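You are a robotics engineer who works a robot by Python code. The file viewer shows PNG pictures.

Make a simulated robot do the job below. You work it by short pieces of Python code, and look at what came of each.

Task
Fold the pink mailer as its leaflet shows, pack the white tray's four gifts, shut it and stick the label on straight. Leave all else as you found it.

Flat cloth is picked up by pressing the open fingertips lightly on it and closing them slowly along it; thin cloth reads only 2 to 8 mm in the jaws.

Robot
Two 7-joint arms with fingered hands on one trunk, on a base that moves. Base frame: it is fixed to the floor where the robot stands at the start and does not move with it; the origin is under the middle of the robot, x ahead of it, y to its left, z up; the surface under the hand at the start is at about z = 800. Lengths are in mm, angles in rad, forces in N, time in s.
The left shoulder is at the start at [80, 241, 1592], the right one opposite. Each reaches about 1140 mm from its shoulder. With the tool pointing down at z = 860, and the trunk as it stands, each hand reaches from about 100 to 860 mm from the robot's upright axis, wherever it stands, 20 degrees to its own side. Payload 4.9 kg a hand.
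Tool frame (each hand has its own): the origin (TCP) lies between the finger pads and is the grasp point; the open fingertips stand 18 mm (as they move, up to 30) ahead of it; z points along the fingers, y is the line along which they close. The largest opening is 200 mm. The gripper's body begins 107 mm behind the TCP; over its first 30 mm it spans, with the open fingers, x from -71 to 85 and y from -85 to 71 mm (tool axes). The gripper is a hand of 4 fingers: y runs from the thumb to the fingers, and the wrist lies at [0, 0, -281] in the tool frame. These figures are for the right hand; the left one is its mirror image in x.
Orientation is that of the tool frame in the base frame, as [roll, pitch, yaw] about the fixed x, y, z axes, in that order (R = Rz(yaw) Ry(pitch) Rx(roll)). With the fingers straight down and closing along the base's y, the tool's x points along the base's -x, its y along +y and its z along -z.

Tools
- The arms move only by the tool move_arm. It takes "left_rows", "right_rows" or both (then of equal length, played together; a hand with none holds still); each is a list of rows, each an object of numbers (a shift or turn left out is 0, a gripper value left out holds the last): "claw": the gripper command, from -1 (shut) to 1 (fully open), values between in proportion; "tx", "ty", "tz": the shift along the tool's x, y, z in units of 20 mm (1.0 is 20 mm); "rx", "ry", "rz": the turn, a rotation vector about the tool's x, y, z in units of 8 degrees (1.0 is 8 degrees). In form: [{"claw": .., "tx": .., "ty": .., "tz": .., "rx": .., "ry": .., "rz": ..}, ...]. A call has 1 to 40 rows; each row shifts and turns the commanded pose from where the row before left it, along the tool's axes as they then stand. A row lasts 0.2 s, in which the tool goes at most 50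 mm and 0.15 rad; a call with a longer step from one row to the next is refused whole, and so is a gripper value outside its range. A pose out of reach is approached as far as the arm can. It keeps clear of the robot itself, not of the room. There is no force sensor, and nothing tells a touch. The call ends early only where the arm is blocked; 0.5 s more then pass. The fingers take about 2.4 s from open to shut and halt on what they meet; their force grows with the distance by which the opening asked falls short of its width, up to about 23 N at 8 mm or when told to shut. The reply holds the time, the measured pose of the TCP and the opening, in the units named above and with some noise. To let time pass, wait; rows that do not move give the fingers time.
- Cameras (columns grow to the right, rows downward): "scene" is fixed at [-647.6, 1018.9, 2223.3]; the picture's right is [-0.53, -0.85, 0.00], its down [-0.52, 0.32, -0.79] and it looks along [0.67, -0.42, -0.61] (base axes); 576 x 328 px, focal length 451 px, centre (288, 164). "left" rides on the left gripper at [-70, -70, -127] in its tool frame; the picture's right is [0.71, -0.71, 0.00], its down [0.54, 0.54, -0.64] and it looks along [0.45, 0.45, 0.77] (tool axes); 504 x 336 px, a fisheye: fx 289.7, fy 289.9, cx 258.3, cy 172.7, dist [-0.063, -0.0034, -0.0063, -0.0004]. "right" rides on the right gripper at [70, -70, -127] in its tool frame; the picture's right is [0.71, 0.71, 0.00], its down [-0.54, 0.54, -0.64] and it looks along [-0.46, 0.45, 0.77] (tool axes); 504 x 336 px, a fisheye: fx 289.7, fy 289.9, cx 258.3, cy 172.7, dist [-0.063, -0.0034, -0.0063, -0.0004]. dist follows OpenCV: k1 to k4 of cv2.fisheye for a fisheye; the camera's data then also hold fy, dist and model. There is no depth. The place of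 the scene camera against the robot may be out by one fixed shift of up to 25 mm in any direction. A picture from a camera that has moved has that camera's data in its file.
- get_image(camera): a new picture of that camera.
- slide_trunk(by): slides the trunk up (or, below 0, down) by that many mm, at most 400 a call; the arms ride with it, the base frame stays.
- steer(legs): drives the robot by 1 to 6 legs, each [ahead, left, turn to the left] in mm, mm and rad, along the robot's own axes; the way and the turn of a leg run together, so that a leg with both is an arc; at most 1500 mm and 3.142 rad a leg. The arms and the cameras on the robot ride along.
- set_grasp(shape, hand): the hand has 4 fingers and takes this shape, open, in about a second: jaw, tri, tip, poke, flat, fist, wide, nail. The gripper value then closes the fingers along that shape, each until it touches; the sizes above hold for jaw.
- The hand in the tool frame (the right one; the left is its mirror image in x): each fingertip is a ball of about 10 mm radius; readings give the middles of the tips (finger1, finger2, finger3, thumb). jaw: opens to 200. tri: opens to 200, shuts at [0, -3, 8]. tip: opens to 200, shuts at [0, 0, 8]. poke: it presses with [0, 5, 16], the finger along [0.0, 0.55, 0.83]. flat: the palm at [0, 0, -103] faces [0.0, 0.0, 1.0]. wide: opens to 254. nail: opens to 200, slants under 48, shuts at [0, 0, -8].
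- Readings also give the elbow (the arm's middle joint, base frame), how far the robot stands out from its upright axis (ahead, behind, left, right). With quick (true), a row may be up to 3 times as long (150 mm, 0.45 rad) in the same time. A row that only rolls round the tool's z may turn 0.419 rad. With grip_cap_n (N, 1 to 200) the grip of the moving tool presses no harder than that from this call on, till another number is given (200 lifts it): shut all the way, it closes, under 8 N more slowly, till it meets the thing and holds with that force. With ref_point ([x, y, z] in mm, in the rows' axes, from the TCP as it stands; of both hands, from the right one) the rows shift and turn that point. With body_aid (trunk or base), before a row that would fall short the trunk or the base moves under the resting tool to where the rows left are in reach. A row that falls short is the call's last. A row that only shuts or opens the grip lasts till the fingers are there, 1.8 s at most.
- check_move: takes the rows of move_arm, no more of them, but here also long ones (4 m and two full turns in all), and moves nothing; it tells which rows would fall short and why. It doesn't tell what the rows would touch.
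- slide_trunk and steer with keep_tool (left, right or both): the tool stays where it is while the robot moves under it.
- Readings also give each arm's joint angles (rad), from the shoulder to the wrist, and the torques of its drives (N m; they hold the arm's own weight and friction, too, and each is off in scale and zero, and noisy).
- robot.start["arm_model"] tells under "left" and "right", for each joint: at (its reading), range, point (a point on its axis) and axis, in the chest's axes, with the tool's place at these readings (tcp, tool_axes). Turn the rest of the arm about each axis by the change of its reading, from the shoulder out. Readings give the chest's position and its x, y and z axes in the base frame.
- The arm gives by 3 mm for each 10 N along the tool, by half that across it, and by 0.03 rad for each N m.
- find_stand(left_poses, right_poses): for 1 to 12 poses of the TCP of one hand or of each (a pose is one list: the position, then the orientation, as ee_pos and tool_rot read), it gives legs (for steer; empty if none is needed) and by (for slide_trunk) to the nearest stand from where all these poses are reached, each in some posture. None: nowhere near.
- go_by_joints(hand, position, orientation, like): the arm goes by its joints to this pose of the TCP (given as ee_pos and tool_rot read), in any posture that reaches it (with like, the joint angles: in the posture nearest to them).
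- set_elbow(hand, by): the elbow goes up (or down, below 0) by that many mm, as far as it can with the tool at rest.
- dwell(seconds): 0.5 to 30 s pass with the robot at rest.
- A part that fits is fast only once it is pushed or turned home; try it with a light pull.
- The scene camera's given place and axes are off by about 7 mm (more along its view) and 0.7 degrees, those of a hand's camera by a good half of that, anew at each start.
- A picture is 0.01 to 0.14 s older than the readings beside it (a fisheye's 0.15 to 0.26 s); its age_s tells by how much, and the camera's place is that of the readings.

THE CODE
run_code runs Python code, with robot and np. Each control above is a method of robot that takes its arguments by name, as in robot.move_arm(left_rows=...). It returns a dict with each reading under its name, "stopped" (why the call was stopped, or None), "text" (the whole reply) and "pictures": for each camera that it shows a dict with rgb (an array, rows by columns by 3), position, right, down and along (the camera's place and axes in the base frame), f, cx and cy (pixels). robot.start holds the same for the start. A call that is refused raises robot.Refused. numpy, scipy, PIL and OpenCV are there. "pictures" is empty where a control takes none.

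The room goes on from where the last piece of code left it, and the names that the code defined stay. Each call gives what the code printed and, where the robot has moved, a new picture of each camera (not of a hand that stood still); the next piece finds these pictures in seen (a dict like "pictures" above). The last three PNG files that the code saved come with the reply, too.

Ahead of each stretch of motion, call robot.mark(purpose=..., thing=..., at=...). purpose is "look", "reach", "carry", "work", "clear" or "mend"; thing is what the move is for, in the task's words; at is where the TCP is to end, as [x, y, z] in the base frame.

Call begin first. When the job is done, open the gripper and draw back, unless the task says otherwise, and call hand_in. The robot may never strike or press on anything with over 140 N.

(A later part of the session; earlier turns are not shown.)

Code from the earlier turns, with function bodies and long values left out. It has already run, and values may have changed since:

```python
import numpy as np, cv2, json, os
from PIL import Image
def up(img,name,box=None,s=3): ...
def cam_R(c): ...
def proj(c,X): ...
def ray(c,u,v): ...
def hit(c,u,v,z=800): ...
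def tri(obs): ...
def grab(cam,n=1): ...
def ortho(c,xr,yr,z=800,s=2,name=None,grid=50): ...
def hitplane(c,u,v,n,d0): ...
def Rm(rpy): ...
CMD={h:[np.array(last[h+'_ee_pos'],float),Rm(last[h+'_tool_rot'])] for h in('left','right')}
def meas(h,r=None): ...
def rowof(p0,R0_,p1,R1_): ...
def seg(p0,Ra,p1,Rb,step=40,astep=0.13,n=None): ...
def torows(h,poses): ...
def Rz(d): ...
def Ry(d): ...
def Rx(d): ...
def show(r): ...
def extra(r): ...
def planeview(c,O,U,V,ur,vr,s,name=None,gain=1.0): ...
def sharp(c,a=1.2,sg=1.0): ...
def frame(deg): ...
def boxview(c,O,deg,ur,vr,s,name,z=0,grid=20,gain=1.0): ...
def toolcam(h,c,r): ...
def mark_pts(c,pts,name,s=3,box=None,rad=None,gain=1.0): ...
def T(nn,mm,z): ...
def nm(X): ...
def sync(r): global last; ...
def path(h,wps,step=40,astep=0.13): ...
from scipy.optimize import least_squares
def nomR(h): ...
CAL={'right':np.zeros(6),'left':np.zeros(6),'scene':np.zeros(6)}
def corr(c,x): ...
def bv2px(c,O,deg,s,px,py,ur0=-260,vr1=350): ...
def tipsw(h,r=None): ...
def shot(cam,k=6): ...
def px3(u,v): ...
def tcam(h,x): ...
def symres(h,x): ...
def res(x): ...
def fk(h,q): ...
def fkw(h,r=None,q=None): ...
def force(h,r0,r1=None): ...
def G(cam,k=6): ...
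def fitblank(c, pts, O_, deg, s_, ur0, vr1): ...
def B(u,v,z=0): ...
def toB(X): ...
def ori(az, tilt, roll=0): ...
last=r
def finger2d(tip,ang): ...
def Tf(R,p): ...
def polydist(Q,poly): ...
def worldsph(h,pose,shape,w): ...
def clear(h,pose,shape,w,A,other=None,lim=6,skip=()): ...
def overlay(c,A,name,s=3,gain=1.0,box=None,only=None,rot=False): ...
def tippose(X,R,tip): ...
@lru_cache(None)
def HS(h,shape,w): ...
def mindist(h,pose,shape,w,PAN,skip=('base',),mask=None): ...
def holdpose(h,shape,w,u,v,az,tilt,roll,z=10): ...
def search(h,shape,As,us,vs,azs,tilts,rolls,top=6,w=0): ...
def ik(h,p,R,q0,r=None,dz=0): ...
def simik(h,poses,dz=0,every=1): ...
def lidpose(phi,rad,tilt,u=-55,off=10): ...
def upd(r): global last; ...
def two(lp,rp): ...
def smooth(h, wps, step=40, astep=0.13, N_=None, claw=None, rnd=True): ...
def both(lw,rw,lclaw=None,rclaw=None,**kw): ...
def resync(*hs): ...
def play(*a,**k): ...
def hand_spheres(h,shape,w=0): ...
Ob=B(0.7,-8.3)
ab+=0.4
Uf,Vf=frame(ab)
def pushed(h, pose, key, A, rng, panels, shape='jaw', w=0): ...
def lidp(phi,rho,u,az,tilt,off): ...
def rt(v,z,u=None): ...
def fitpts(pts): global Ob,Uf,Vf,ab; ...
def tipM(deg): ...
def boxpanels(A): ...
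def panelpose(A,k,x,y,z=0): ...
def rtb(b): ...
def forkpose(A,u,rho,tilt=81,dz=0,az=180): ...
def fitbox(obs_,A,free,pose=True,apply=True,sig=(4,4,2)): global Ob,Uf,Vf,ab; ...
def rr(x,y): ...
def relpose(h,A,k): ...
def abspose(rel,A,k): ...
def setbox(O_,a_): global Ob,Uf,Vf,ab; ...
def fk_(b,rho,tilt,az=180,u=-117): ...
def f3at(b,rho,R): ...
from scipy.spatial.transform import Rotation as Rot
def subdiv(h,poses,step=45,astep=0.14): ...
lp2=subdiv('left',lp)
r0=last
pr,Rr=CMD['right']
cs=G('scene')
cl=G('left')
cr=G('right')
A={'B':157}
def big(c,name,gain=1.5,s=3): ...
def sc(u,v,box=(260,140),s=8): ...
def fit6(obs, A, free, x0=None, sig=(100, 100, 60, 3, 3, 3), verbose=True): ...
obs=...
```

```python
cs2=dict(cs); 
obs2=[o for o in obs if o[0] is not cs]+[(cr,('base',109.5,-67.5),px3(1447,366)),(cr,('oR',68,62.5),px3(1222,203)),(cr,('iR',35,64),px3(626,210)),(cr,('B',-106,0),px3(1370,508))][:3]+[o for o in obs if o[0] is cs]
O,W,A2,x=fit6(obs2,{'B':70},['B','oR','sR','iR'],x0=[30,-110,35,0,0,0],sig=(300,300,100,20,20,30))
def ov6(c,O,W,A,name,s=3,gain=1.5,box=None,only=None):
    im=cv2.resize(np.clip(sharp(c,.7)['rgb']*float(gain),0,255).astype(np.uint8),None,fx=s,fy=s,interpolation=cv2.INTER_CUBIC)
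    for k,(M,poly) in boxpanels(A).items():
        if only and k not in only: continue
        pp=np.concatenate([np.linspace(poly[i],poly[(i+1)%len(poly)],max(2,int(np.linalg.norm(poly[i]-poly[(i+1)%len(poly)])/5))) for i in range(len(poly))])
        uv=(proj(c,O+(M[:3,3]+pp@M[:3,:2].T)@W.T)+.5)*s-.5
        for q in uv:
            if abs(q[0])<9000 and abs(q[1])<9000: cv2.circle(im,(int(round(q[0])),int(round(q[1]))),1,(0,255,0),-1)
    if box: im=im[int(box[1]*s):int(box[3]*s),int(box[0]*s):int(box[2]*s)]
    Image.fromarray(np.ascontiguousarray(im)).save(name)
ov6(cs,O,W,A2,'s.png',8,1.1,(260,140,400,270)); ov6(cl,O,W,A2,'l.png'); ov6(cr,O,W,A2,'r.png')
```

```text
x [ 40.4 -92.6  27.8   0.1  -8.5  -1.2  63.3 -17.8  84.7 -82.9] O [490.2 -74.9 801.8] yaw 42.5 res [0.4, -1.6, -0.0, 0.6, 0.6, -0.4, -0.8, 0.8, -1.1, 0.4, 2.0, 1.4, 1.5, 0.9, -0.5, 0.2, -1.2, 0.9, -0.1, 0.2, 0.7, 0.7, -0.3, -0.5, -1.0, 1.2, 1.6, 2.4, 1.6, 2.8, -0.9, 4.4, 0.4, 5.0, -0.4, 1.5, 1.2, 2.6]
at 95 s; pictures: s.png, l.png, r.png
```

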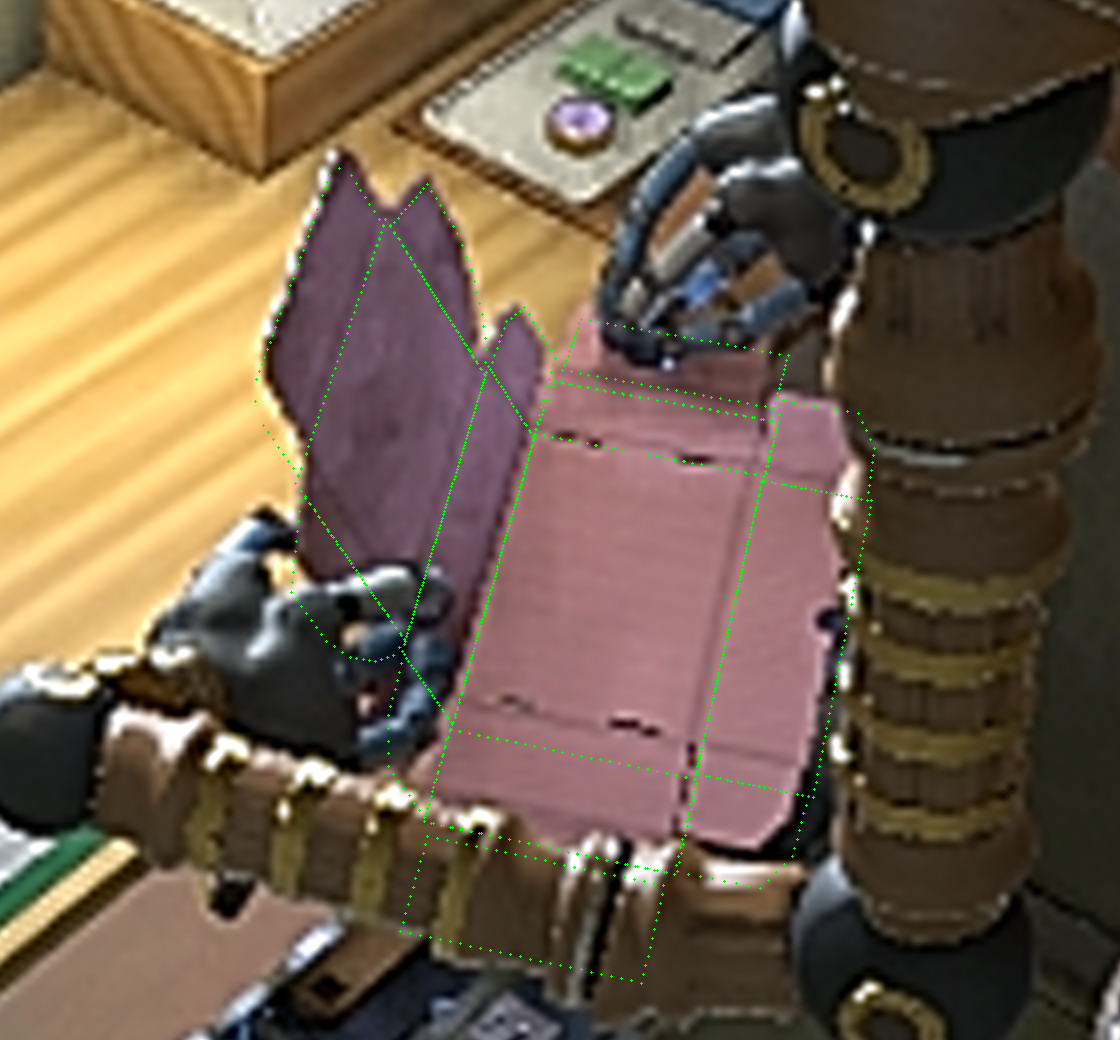

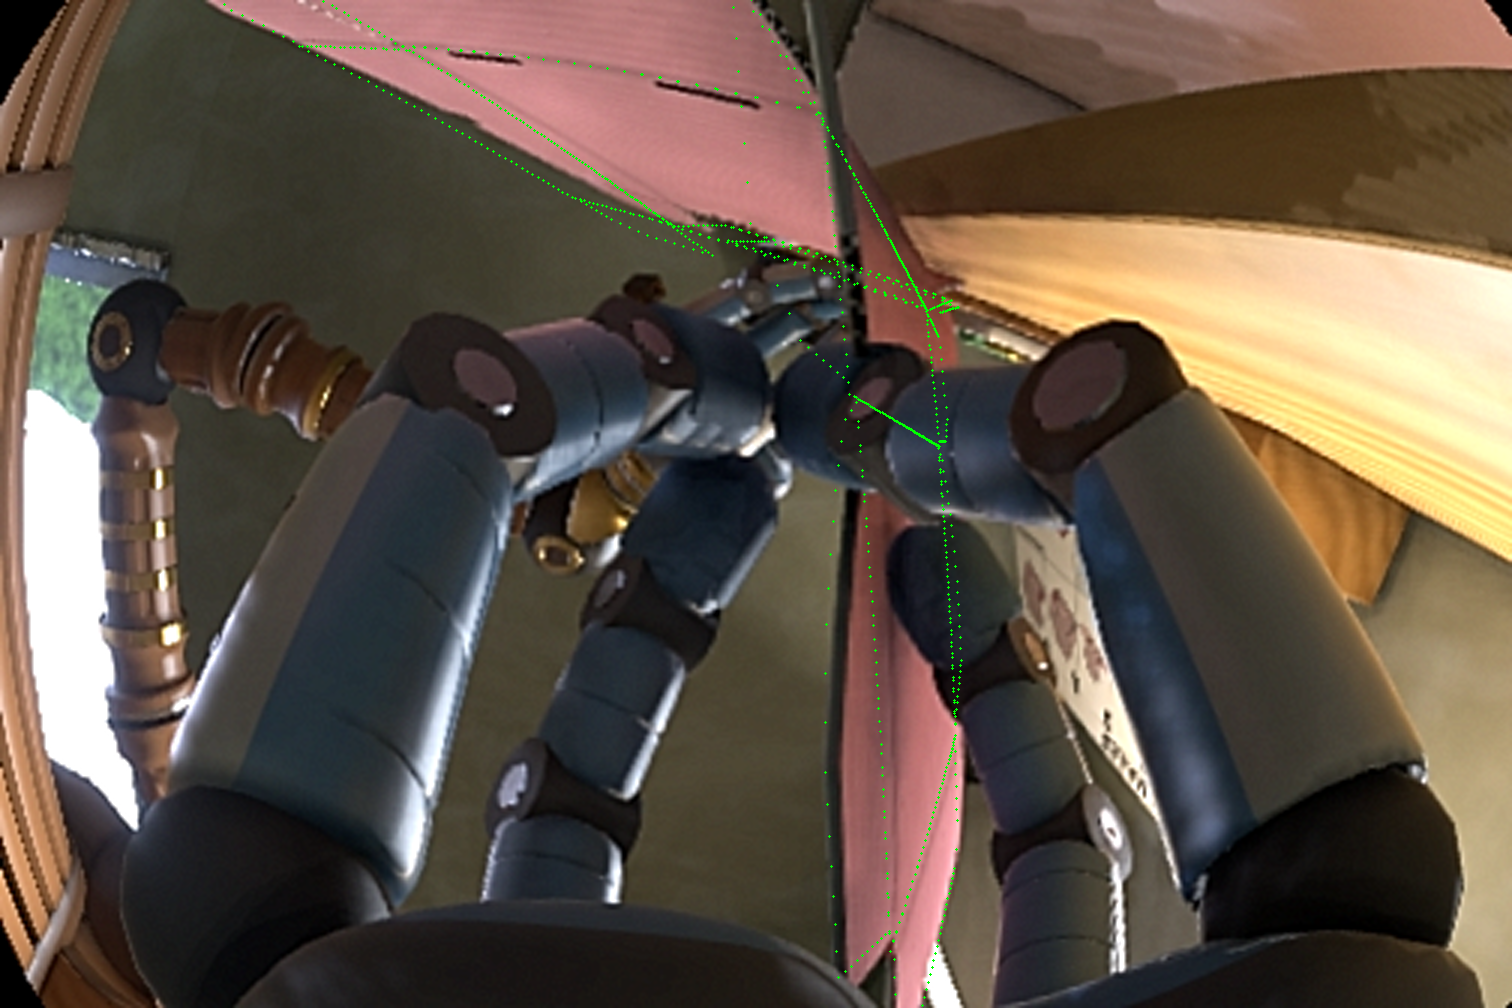

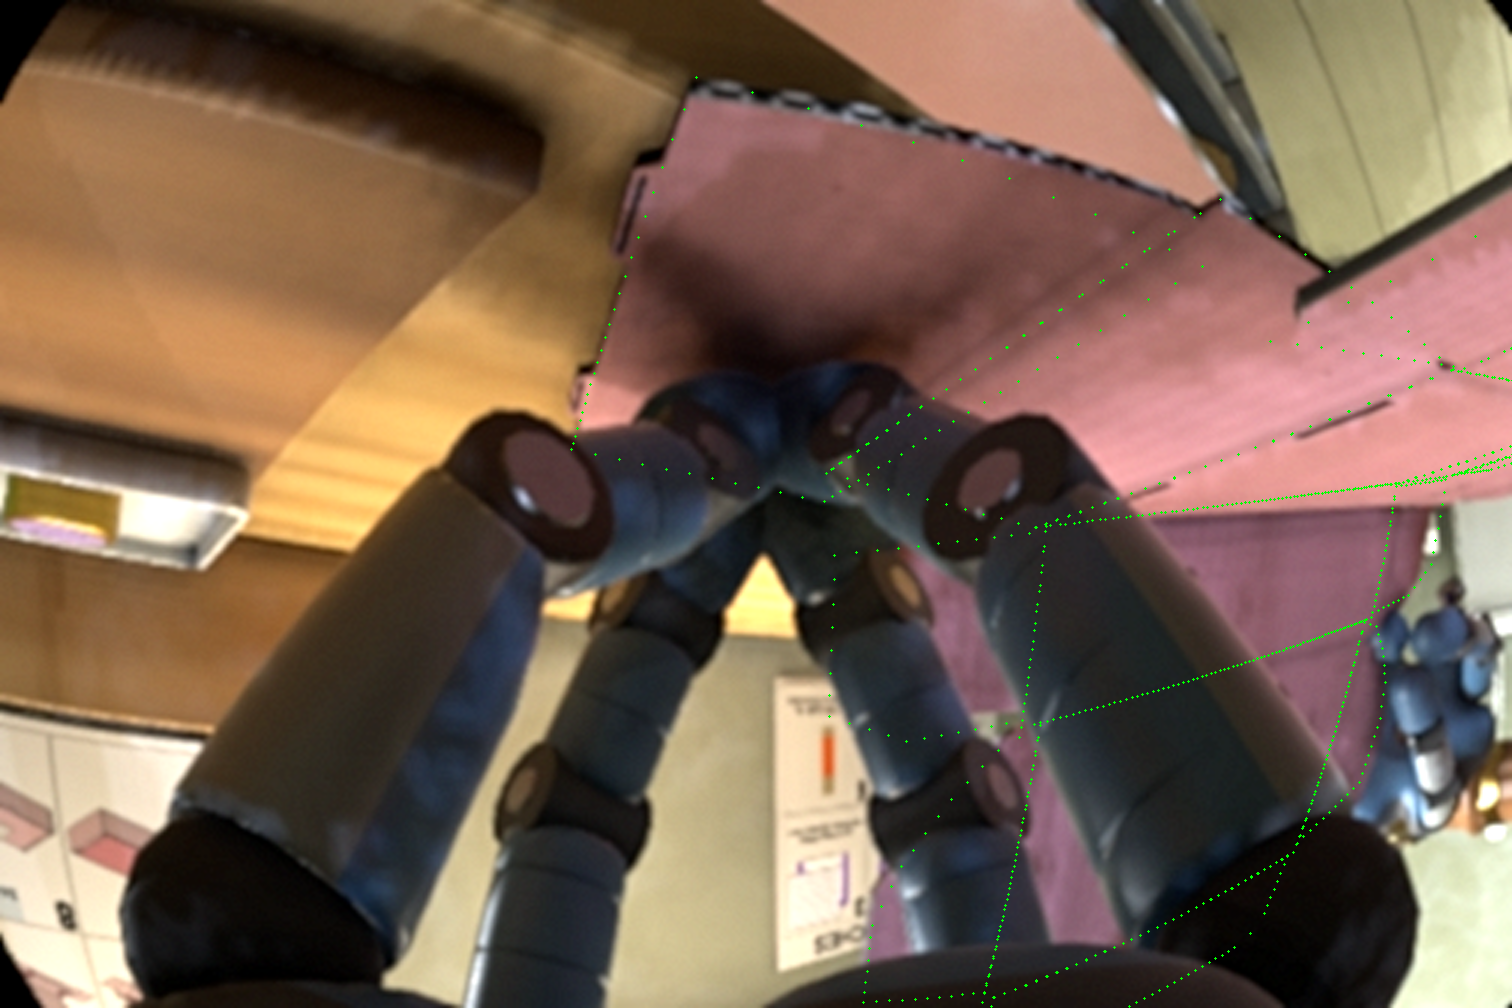

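```python
obs_r=[o for o in obs2 if o[0] is cr]; obs_l=[o for o in obs2 if o[0] is cl]; obs_s=[o for o in obs2 if o[0] is cs]
for nm_,ob in(('r',obs_r),('l',obs_l),('s',obs_s)):
    print(nm_); fit6(ob,{'B':70},['B'],x0=[30,-110,30,0,0,0],sig=(300,300,100,.01,.01,.01))
for o in obs_r+obs_l[:4]: print(o[1],nm(hit(o[0],*o[2],803)).round(1))
O,W,A2,x=fit6(obs_r,{'B':70},['B'],x0=[30,-110,30,0,0,0],sig=(300,300,100,.01,.01,.01))
ov6(cs,O,W,A2,'s.png',8,1.1,(260,140,400,270)); ov6(cl,O,W,A2,'l.png'); ov6(cr,O,W,A2,'r.png')
```

```text
r
x [ 23.7 -89.8  27.4  -0.   -0.    0.   70. ] O [493.1 -58.2 803. ] yaw 42.1 res [3.7, 0.7, 1.4, 4.0, -3.4, -9.3, -2.8, -8.7, -0.3, -10.1, -4.8, -8.5, 0.8, 3.0, 2.9, 2.4]
l
x [  14.6 -101.8   18.6   -0.    -0.    -0.    67.5] O [481.1 -49.  803. ] yaw 33.3 res [-11.1, 9.4, -6.2, 9.9, 0.3, 11.6, 4.4, 14.2, -0.1, 5.1]
s
x [ 51.1 -81.6  29.8  -0.   -0.    0.   63.3] O [501.1 -85.7 803. ] yaw 44.5 res [-0.3, 2.4, -0.3, 2.2, -0.2, -1.7, 1.3, -1.7, -0.5, -2.4, -0.0, 1.3]
('iR', 64, 61) [ 547.5 -305.8  803. ]
('sR', 64, 0) [ 513.  -248.5  803. ]
('base', 102.4, -49) [ 494.9 -137.8  803. ]
('base', 102.4, -21.5) [ 523.9 -125.5  803. ]
('base', 102.4, 21.5) [573.4 -97.4 803. ]
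('base', 109.5, -67.5) [ 477.6 -157.4  803. ]
('oR', 68, 62.5) [ 509.7 -248.2  803. ]
('iR', 35, 64) [ 571.4 -296.7  803. ]
('base', -102.4, -49) [435.  109.7 803. ]
('base', -102.4, -21.5) [448.  114.8 803. ]
('base', -102.4, 21.5) [469.6 124.3 803. ]
('base', -102.4, 49) [483.  133.6 803. ]
x [ 23.7 -89.8  27.4  -0.   -0.    0.   70. ] O [493.1 -58.2 803. ] yaw 42.1 res [3.7, 0.7, 1.4, 4.0, -3.4, -9.3, -2.8, -8.7, -0.3, -10.1, -4.8, -8.5, 0.8, 3.0, 2.9, 2.4]
at 95 s; pictures: s.png, l.png, r.png
```

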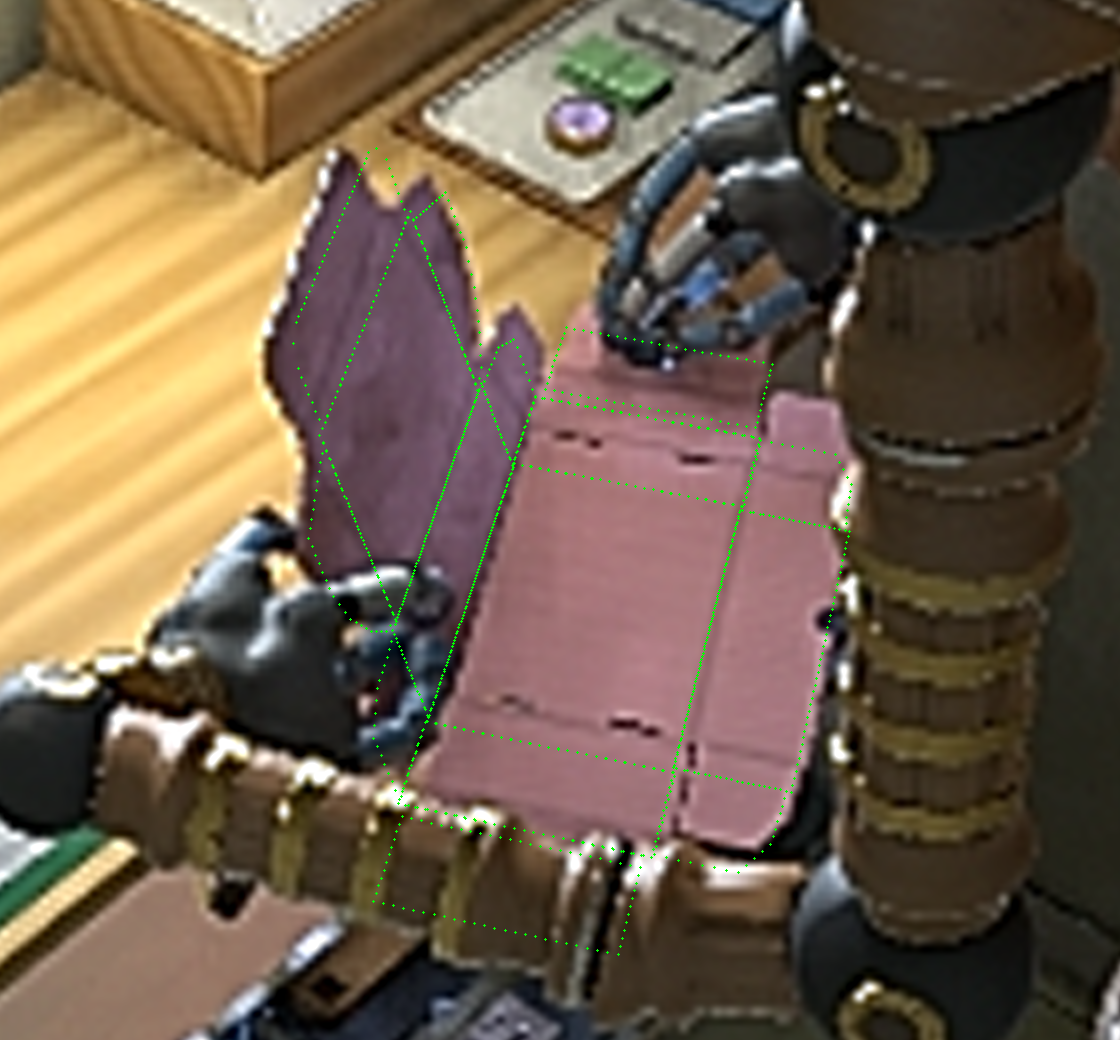

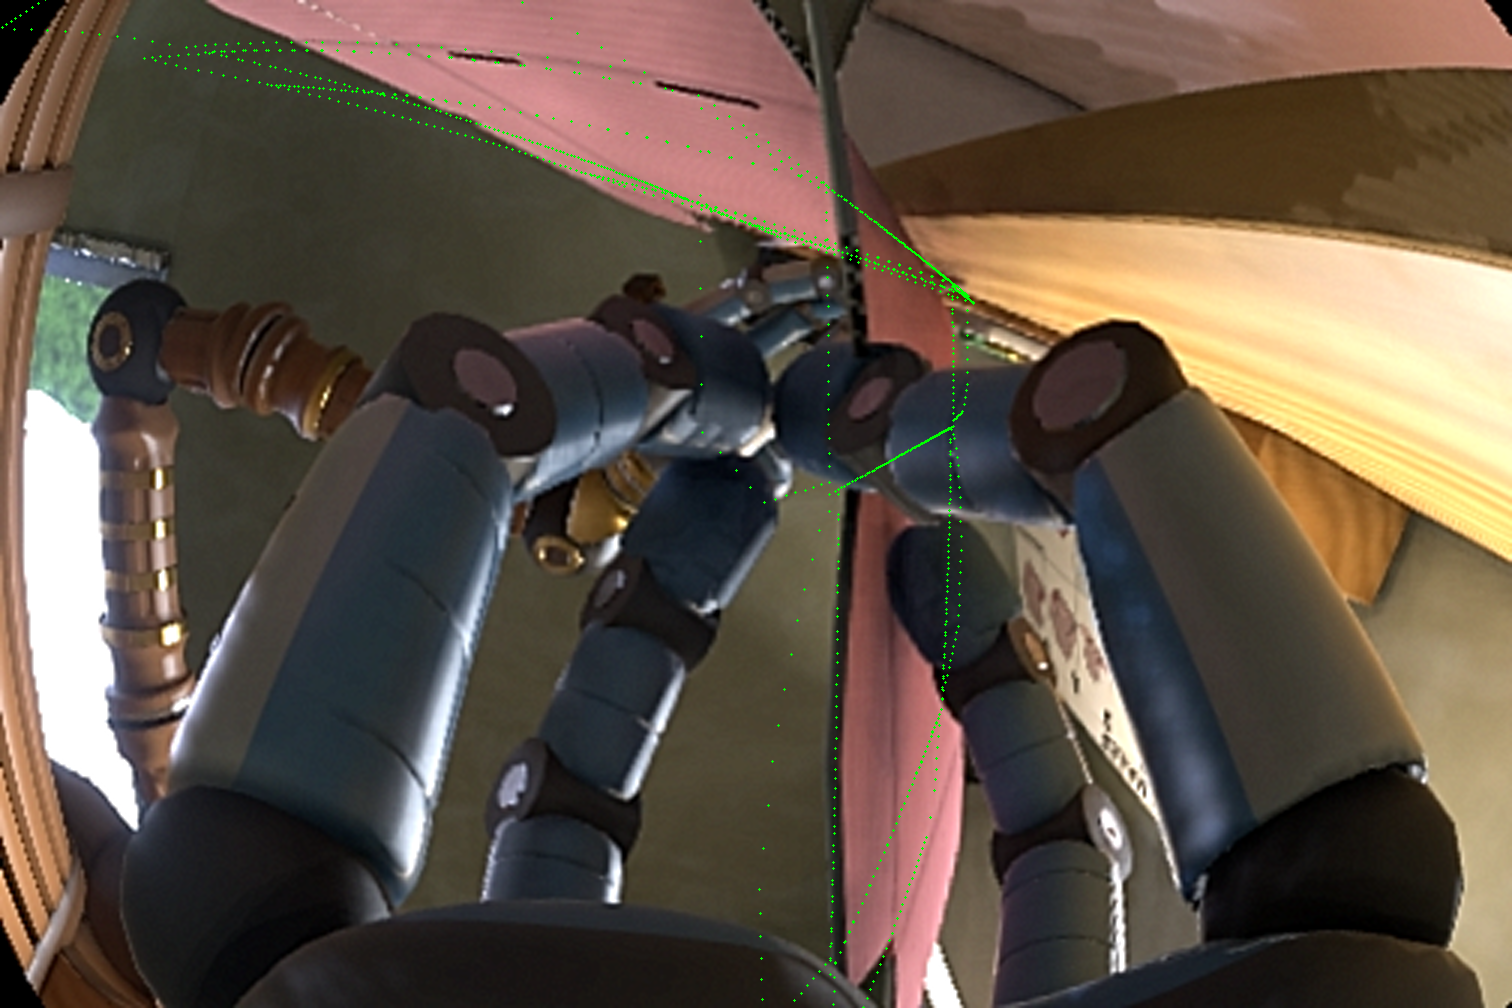

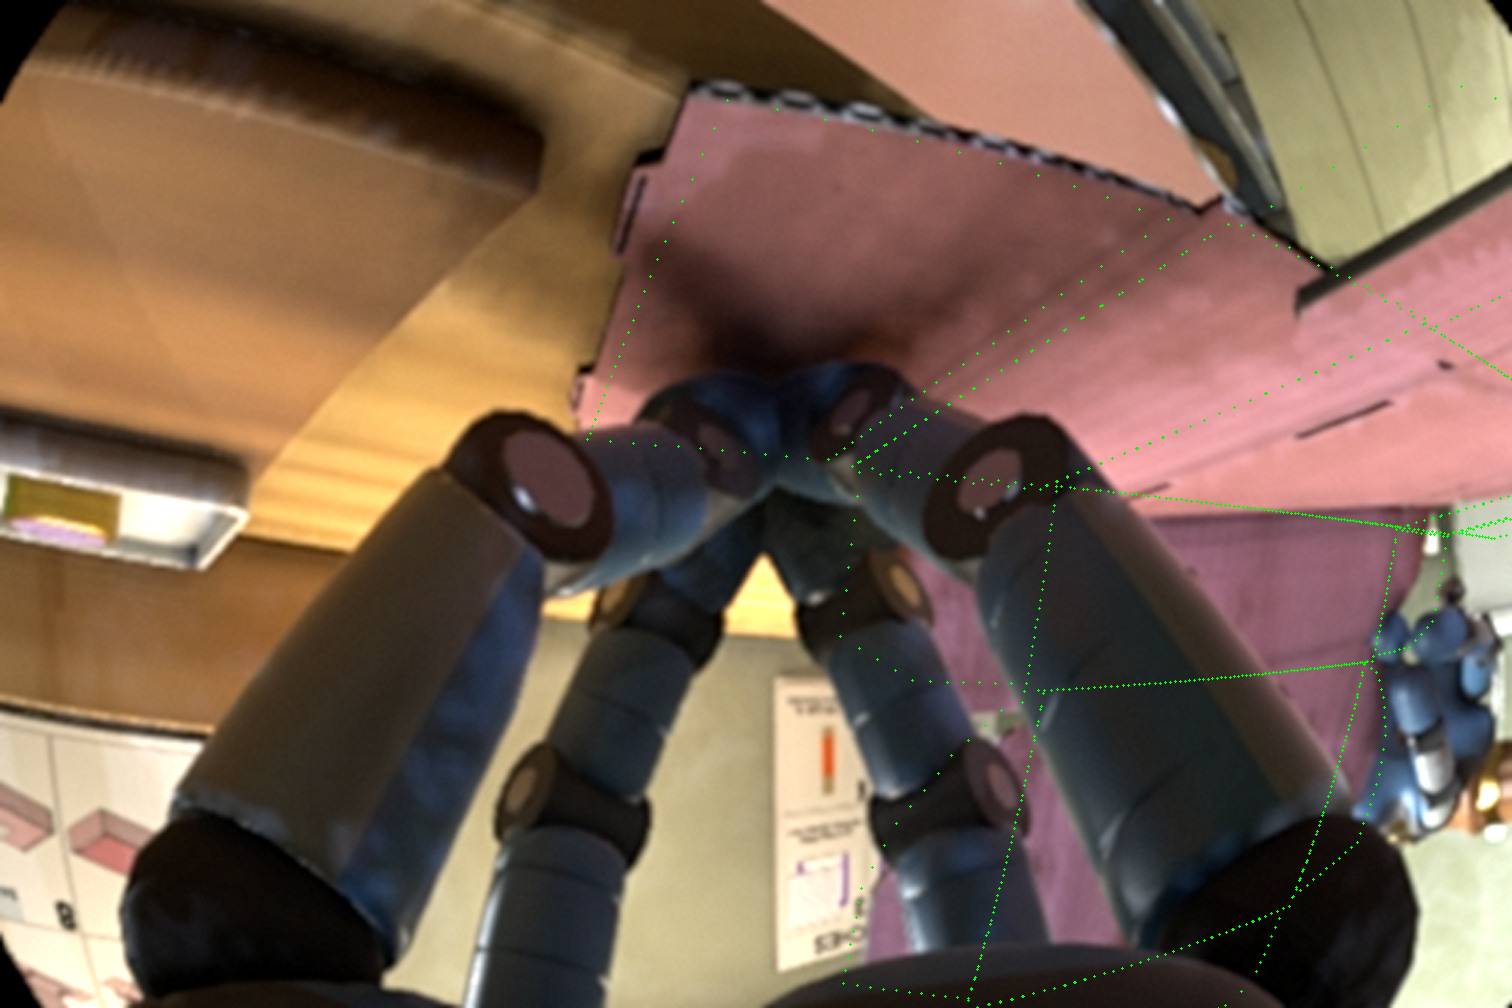

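```python
Ob_old,ab_old=Ob.copy(),ab
piv=B(203,20,0)
O,W,A2,x=fit6(obs2,{'B':70},['B','oR','sR','iR'],x0=[30,-110,35,0,0,0],sig=(300,300,100,20,20,30),verbose=False)
M=boxpanels(A2)['lid'][0]
for t_,nm_ in zip(tipsw('left'),['f1','f2','f3','th']): print(nm_,((W.T@(t_-O)-M[:3,3])@M[:3,:3]).round(1))
print('cam',(W.T@(cl['position']-O)).round(), nm(cl['position']).round())
def setyaw(d):
    global Ob,ab,Uf,Vf
    Ob=piv+Rz(d)@(Ob_old-piv); ab=ab_old+d; Uf,Vf=frame(ab)
def lidpinch(A,x,y,gam,roll,dz=0):
    # tool z in the lid's plane, coming from the left, leaning gam toward the lid's free end; roll 0: camera on the inner face
    X,Rp=panelpose(A,'lid',x,y,-1+dz); zt=Rp@[np.cos(np.radians(gam)),-np.sin(np.radians(gam)),0]; c_=Rp[:,2]
    c_=Rot.from_rotvec(zt*np.radians(roll)).apply(c_); s_=np.cross(zt,c_)
    xt=(-c_+s_)/2**.5; yt=np.cross(zt,xt); return tippose(X,np.array([xt,yt,zt]).T,[0,0,9])
setyaw(27.8)
for gam in (10,25):
  for roll in (0,-90,90):
    setyaw(27.8); p=lidpinch({'B':45},-85,108,gam,roll); print(gam,roll,'cam',toB(p[0]+p[1]@[-70,-70,-127]).round(),'turn',round(np.degrees(Rot.from_matrix(CMD['left'][1].T@p[1]).magnitude())))
    ps=seg(*CMD['left'],*p,n=6)
    for d,b in((20,55),(10,70),(0,90),(0,110),(0,135),(0,158)):
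        setyaw(d); ps.append(lidpinch({'B':b},-85,108,gam,roll))
    simik('left',ps[2:],every=3)
    print(clear('left',ps[-1],'jaw',0,{'B':158},lim=15,skip=('lid','dL','tuck')))
setyaw(27.8)
```

```text
f1 [-134.3    3.5   22.2]
f2 [-118.7   22.1   25.8]
f3 [-96.1  40.9 -12.4]
th [-126.6    9.3    2.3]
cam [-281.  135.   63.] [477. 242. 823.]
10 0 cam [-219.  136.  207.] turn 122
0 [ 0.17 -0.13  0.3   1.67  1.43 -1.92 -1.08] 0.0 0.0 elbow [162. 188. 987.] wrist [530. 372. 936.]
3 [ 0.2  -0.17  0.26  1.77  1.49 -1.67  0.03] 0.0 0.0 elbow [143. 182. 988.] wrist [515. 364. 960.]
6 [ 0.13  0.09  0.22  1.66  1.43 -1.94 -0.66] 0.0 0.0 elbow [259. 197. 994.] wrist [ 649.  334. 1026.]
9 [ 0.17 -0.32  0.25  1.71  1.54 -1.81 -2.17] 0.0 0.0 elbow [ 78. 173. 998.] wrist [443. 335. 888.]
[]
10 -90 cam [-202.  275.  206.] turn 150
0 [-0.69 -0.44  0.81  1.93  1.48 -1.37 -3.  ] 0.1 15.5 elbow [  73.  307. 1019.] wrist [485. 345. 999.]
3 [-0.36 -0.23  0.7   1.77  1.59 -1.53 -3.  ] 0.5 96.1 elbow [124. 230. 993.] wrist [515. 364. 960.]
6 [-0.13  0.1   0.49  1.66  1.41 -1.96 -3.  ] 0.7 136.2 elbow [263. 188. 994.] wrist [ 650.  334. 1025.]
9 [-0.16 -0.36  0.44  1.71  1.64 -1.68 -0.6 ] 0.0 0.0 elbow [  63.  217. 1004.] wrist [443. 335. 888.]
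[]
10 90 cam [-236.  137.   68.] turn 39
0 [ 0.16 -0.17  0.3   1.76  1.38 -1.85 -1.84] 0.0 0.0 elbow [142. 186. 988.] wrist [515. 365. 957.]
3 [ 0.19 -0.17  0.27  1.77  1.49 -1.67 -1.54] 0.0 0.0 elbow [143. 183. 988.] wrist [515. 364. 960.]
6 [ 0.12  0.09  0.23  1.66  1.43 -1.94 -2.23] 0.0 0.0 elbow [259. 197. 994.] wrist [ 650.  334. 1026.]
9 [ 0.06 -0.33  0.31  1.71  1.57 -1.77 -3.  ] 0.2 42.3 elbow [  73.  186. 1000.] wrist [443. 335. 888.]
[]
25 0 cam [-208.  160.  231.] turn 121
0 [ 0.15 -0.11  0.29  1.75  1.31 -1.95 -1.01] 0.0 0.0 elbow [169. 189. 987.] wrist [546. 364. 976.]
3 [ 0.17 -0.05  0.27  1.78  1.31 -1.88  0.12] 0.0 0.0 elbow [195. 193. 987.] wrist [ 571.  368. 1011.]
6 [ 0.1   0.1   0.19  1.82  1.21 -1.98 -0.57] 0.0 0.0 elbow [264. 195. 995.] wrist [ 649.  311. 1098.]
9 [ 0.19 -0.49  0.22  1.89  1.52 -1.53 -2.16] 0.0 0.0 elbow [   7.  156. 1022.] wrist [376. 313. 915.]
[]
25 -90 cam [-166.  294.  225.] turn 149
0 [-0.61 -0.26  0.87  1.85  1.38 -1.71 -3.  ] 0.1 16.1 elbow [128. 255. 996.] wrist [ 531.  352. 1004.]
3 [-1.11 -0.32  1.26  1.78  1.57 -1.54 -3.  ] 0.5 88.4 elbow [ 160.  313. 1008.] wrist [ 571.  367. 1012.]
6 [-1.67 -0.45  1.6   1.82  1.57 -1.51 -3.  ] 0.7 125.8 elbow [ 244.  370. 1034.] wrist [ 649.  311. 1098.]
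9 [-0.78 -0.74  0.55  1.89  1.99 -0.91 -0.71] 0.0 0.0 elbow [   4.  389. 1080.] wrist [376. 313. 915.]
[]
25 90 cam [-250.  167.   98.] turn 33
0 [ 0.13 -0.13  0.31  1.78  1.29 -1.93 -1.79] 0.0 0.0 elbow [163. 190. 987.] wrist [541. 360. 985.]
3 [ 0.14 -0.05  0.3   1.78  1.32 -1.87 -1.45] 0.0 0.0 elbow [195. 193. 987.] wrist [ 571.  368. 1011.]
6 [ 0.07  0.1   0.22  1.82  1.21 -1.98 -2.15] 0.0 0.0 elbow [265. 194. 995.] wrist [ 649.  311. 1098.]
9 [ 0.03 -0.51  0.29  1.89  1.57 -1.45 -3.  ] 0.2 41.8 elbow [  -3.  188. 1026.] wrist [376. 313. 915.]
[]
at 95 s; pictures: none, as the robot has not moved
```

```python
setyaw(27.8)
pL,RL=CMD['left']
pre=lidpinch({'B':45},-182,120,10,0)
def mixR(Ra,Rb,t): return Ra@Rot.from_rotvec(Rot.from_matrix(Ra.T@Rb).as_rotvec()*t).as_matrix()
wp=[(pL-Uf*35+Vf*14+[0,0,16],mixR(RL,pre[1],.05)),(pL-Uf*70+Vf*38+[0,0,36],mixR(RL,pre[1],.3)),pre]
lp=smooth('left',wp,step=25,astep=0.135,claw=-0.3)
print(len(lp))
for i,q in enumerate(lp):
    ww=int(min(70,30+6*i))
    print(i,toB(q[0]).round(),clear('left',q[:2],'jaw',ww,{'B':45},lim=6),'|',clear('left',q[:2],'jaw',ww,{'B':60},lim=3))
simik('left',lp,every=4)
```

```text
17
0 [-154.   99.   66.] [('eBL', 'thtip', -9), ('eBL', 'thd', -7), ('dL', 'f3m', -7), ('dL', 'f3p', -6), ('dL', 'f3d', 2)] | [('dL', 'f3tip', -6), ('dL', 'f3d', -5), ('eBL', 'thtip', 2), ('dL', 'f3m', 2)]
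1 [-169.  107.   73.] [('dL', 'f3m', -1), ('dL', 'f3d', 0), ('eBL', 'thtip', 4)] | [('dL', 'f3tip', 2)]
2 [-180.  114.   79.] [('dL', 'f3d', 3), ('dL', 'f3tip', 5), ('dL', 'f3m', 5)] | []
3 [-189.  120.   84.] [] | []
4 [-196.  125.   88.] [] | []
5 [-201.  130.   92.] [] | []
6 [-205.  134.   97.] [] | []
7 [-208.  139.  101.] [] | []
8 [-210.  144.  105.] [] | []
9 [-211.  150.  108.] [] | []
10 [-211.  156.  112.] [] | []
11 [-211.  163.  116.] [] | []
12 [-209.  170.  119.] [] | []
13 [-206.  177.  122.] [] | []
14 [-202.  184.  125.] [] | []
15 [-197.  192.  128.] [] | []
16 [-191.  199.  130.] [] | []
0 [ 0.05 -0.19  0.41  1.8   1.26 -2.01 -2.06] 1.2 0.2 elbow [132. 194. 989.] wrist [505. 376. 970.]
4 [-0.48 -0.21  0.97  1.71  1.48 -2.01 -1.58] 0.0 0.0 elbow [135. 243. 994.] wrist [501. 436. 962.]
8 [-0.48 -0.2   1.03  1.67  1.57 -2.   -1.06] 0.0 0.0 elbow [138. 242. 993.] wrist [488. 460. 952.]
12 [-0.43 -0.21  1.01  1.68  1.63 -1.9  -0.53] 0.0 0.0 elbow [132. 241. 994.] wrist [478. 467. 953.]
16 [-0.41 -0.23  0.95  1.74  1.64 -1.74  0.02] 0.0 0.0 elbow [122. 242. 995.] wrist [478. 454. 968.]
at 95 s; pictures: none, as the robot has not moved
```

```python
robot.mark(purpose='mend',thing='pink mailer: lid, to carry the blank back',at=[float(x) for x in lp[-1][0]])
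r=play(left=lp)
cs=G('scene');cl=G('left');cr=G('right')
A={'B':45}
overlay(cs,A,'s.png',8,1.1,(260,140,400,270)); overlay(cl,A,'l.png',3,1.3); overlay(cr,A,'r.png',3,1.5)
```

```text
>> left joints allow a turn about the tool's z of: [2.967, -3.665]
left [509.  336.4 936.9] err [ 0.  -0.8  3.7] [ 0.   0.5 -0.4] w 70.7 jaw q [-0.73 -0.39  1.09  1.75  1.79 -1.54  0.01]
right [644.4 -76.1 824.9] err [-0.5  0.6  2.3] [-0.  -0.3 -0. ] w 0.1 jaw q [-0.48 -0.4   0.48  2.12  0.62 -1.25 -1.53]
t 99.2 stopped None
at 99 s; pictures: scene, left, s.png, l.png, r.png
```

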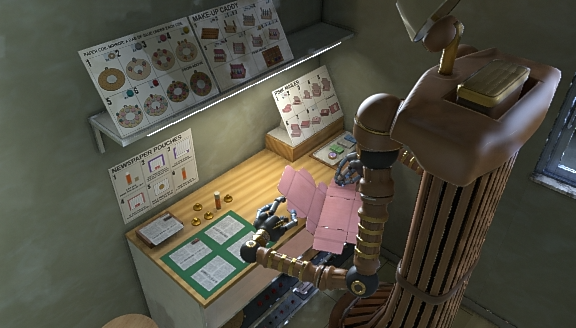

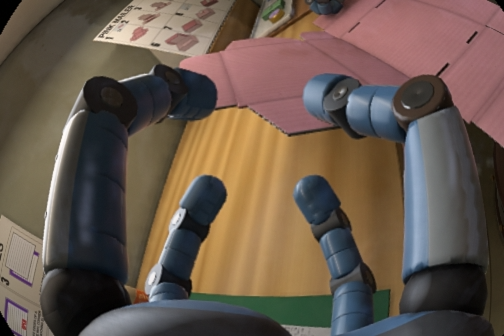

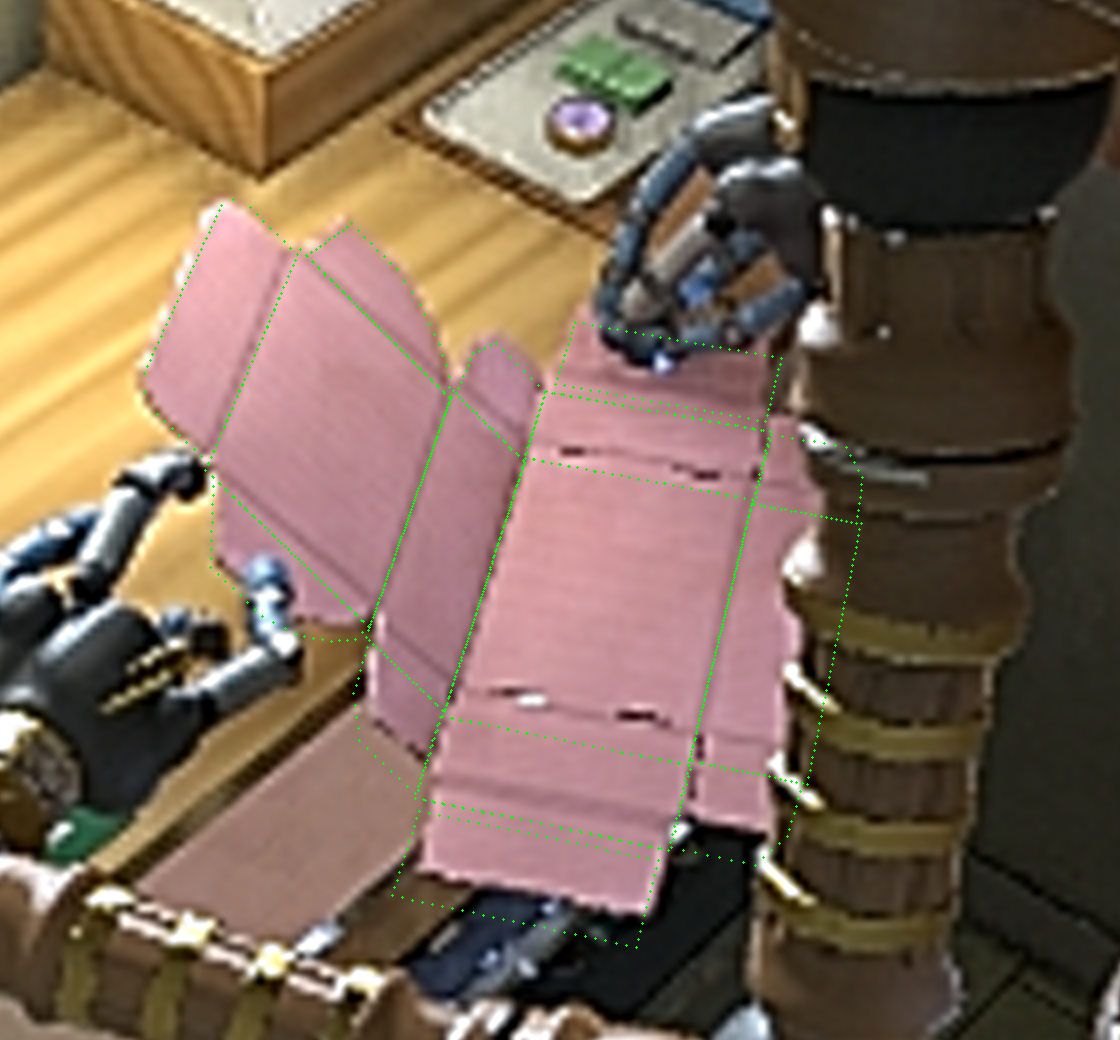

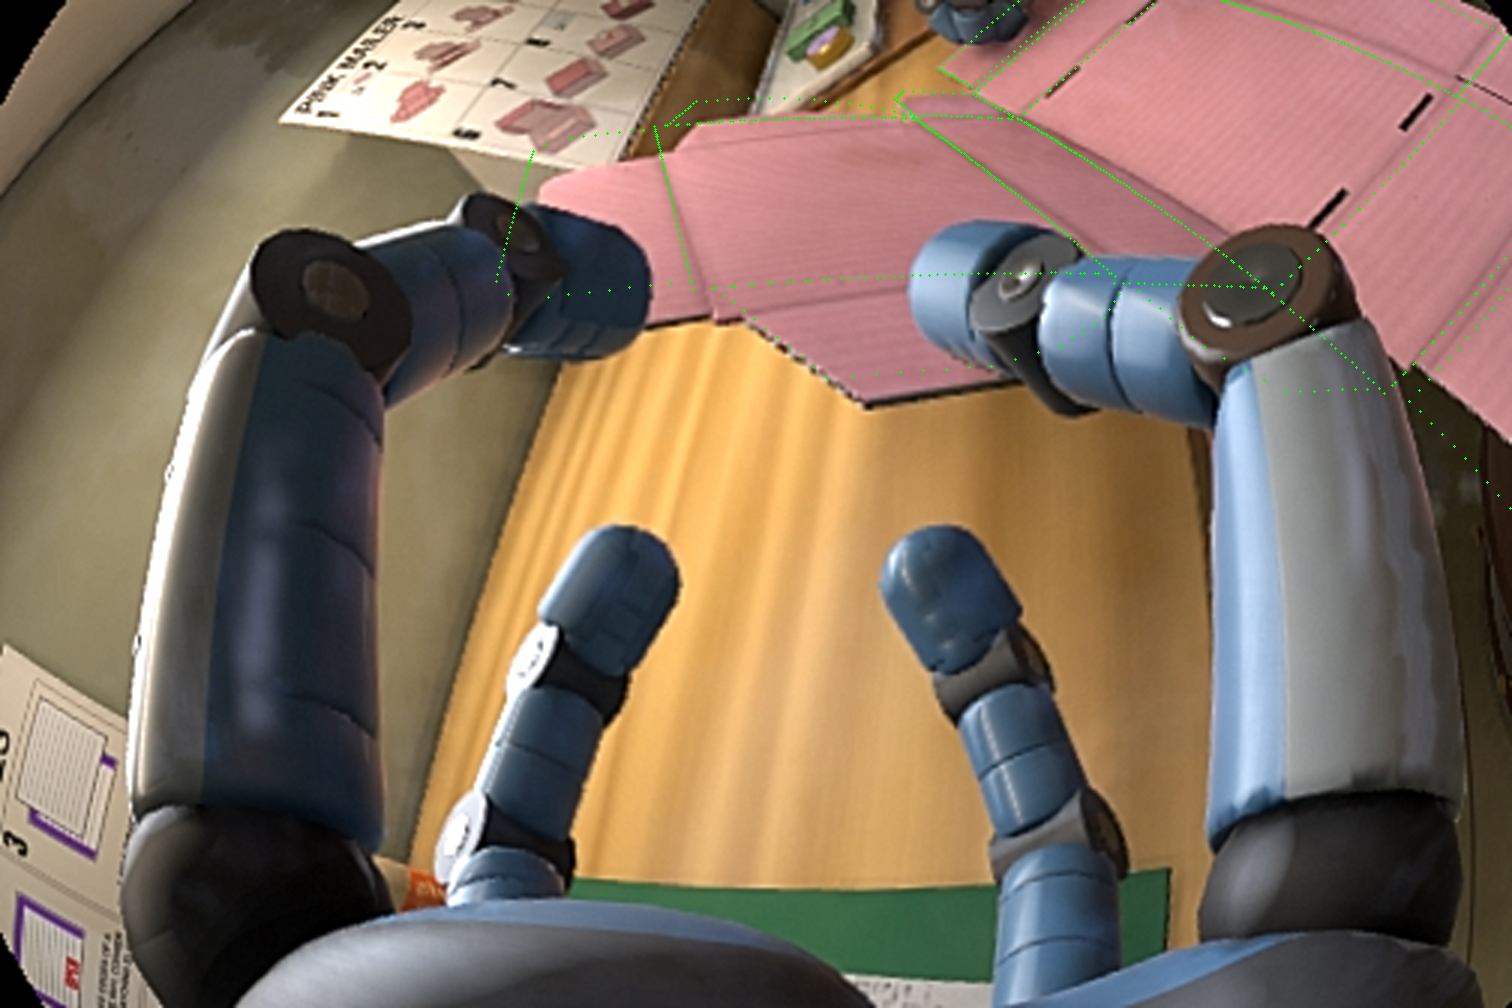

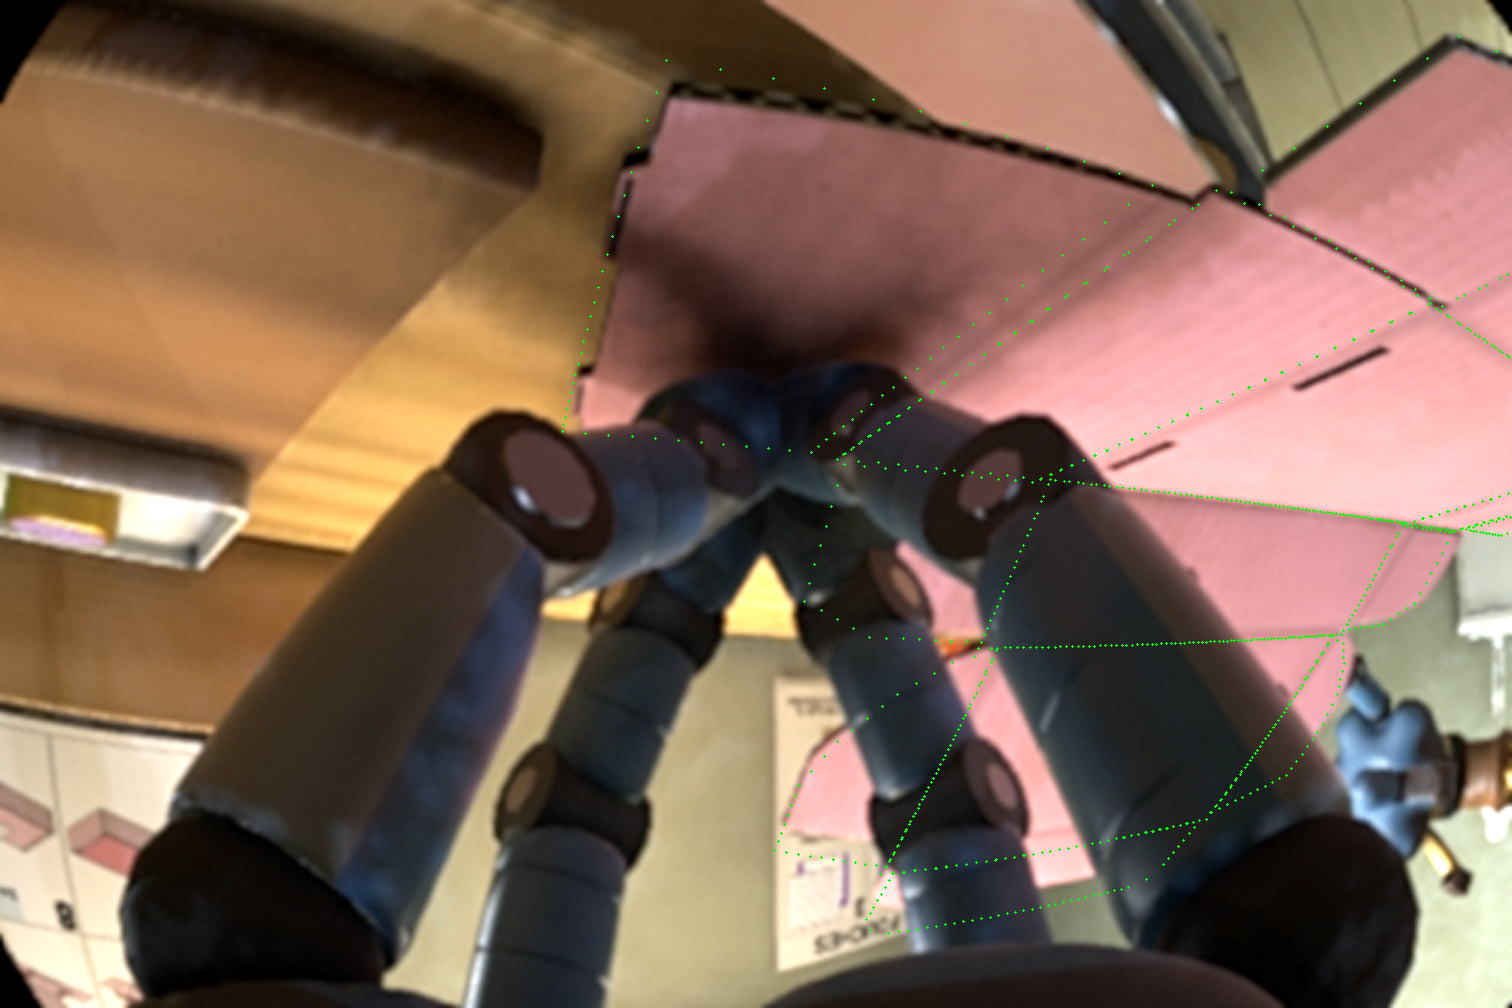

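```python
obs=[(cl,('lid',-98.5,130),(716,318)),(cl,('lid',98.5,130),(672,153)),(cl,('dL',105,53),(866,403)),(cl,('base',-102.4,-49),(1430,97)),(cl,('base',-102.4,-21.5),(1402,128)),(cl,('base',-102.4,21.5),(1345,192)),(cl,('base',102.4,49),(1048,97)),(cl,('base',102.4,21.5),(1078,68)),
(cr,('iR',64,61),(672,97)),(cr,('oR',68,62.5),(1213,190)),(cr,('base',102.4,-49),(1386,349)),(cr,('base',102.4,-21.5),(1296,388)),(cr,('base',102.4,21.5),(1173,443)),(cr,('base',102.4,49),(1112,467))]
A=fitbox(obs,{'B':42},['B'],sig=(20,20,10))
pinch=lidpinch(A,-86,104,10,0)
print(toB(pinch[0]).round(),toB(CMD['left'][0]).round(), toB(piv).round(1))
overlay(cl,A,'l.png',3,1.3)
```

```text
d [ 1.  -5.9  1.7] {'B': 40.8} res [1.3, 0.9, -5.2, -0.7, -0.2, 0.4, 2.6, 2.0, 1.8, 3.0, 2.1, 1.4, 1.3, 0.4, 3.1, 0.2, -3.7, -3.3, -1.1, -1.1, -0.8, -2.6, -1.1, -2.0, -0.8, -2.3, -1.6, -1.4]
[485.7 -70.9 803. ] 44.21
[-95. 196. 110.] [-186.  211.  130.] [202.7  19.8   0. ]
at 99 s; pictures: l.png
```

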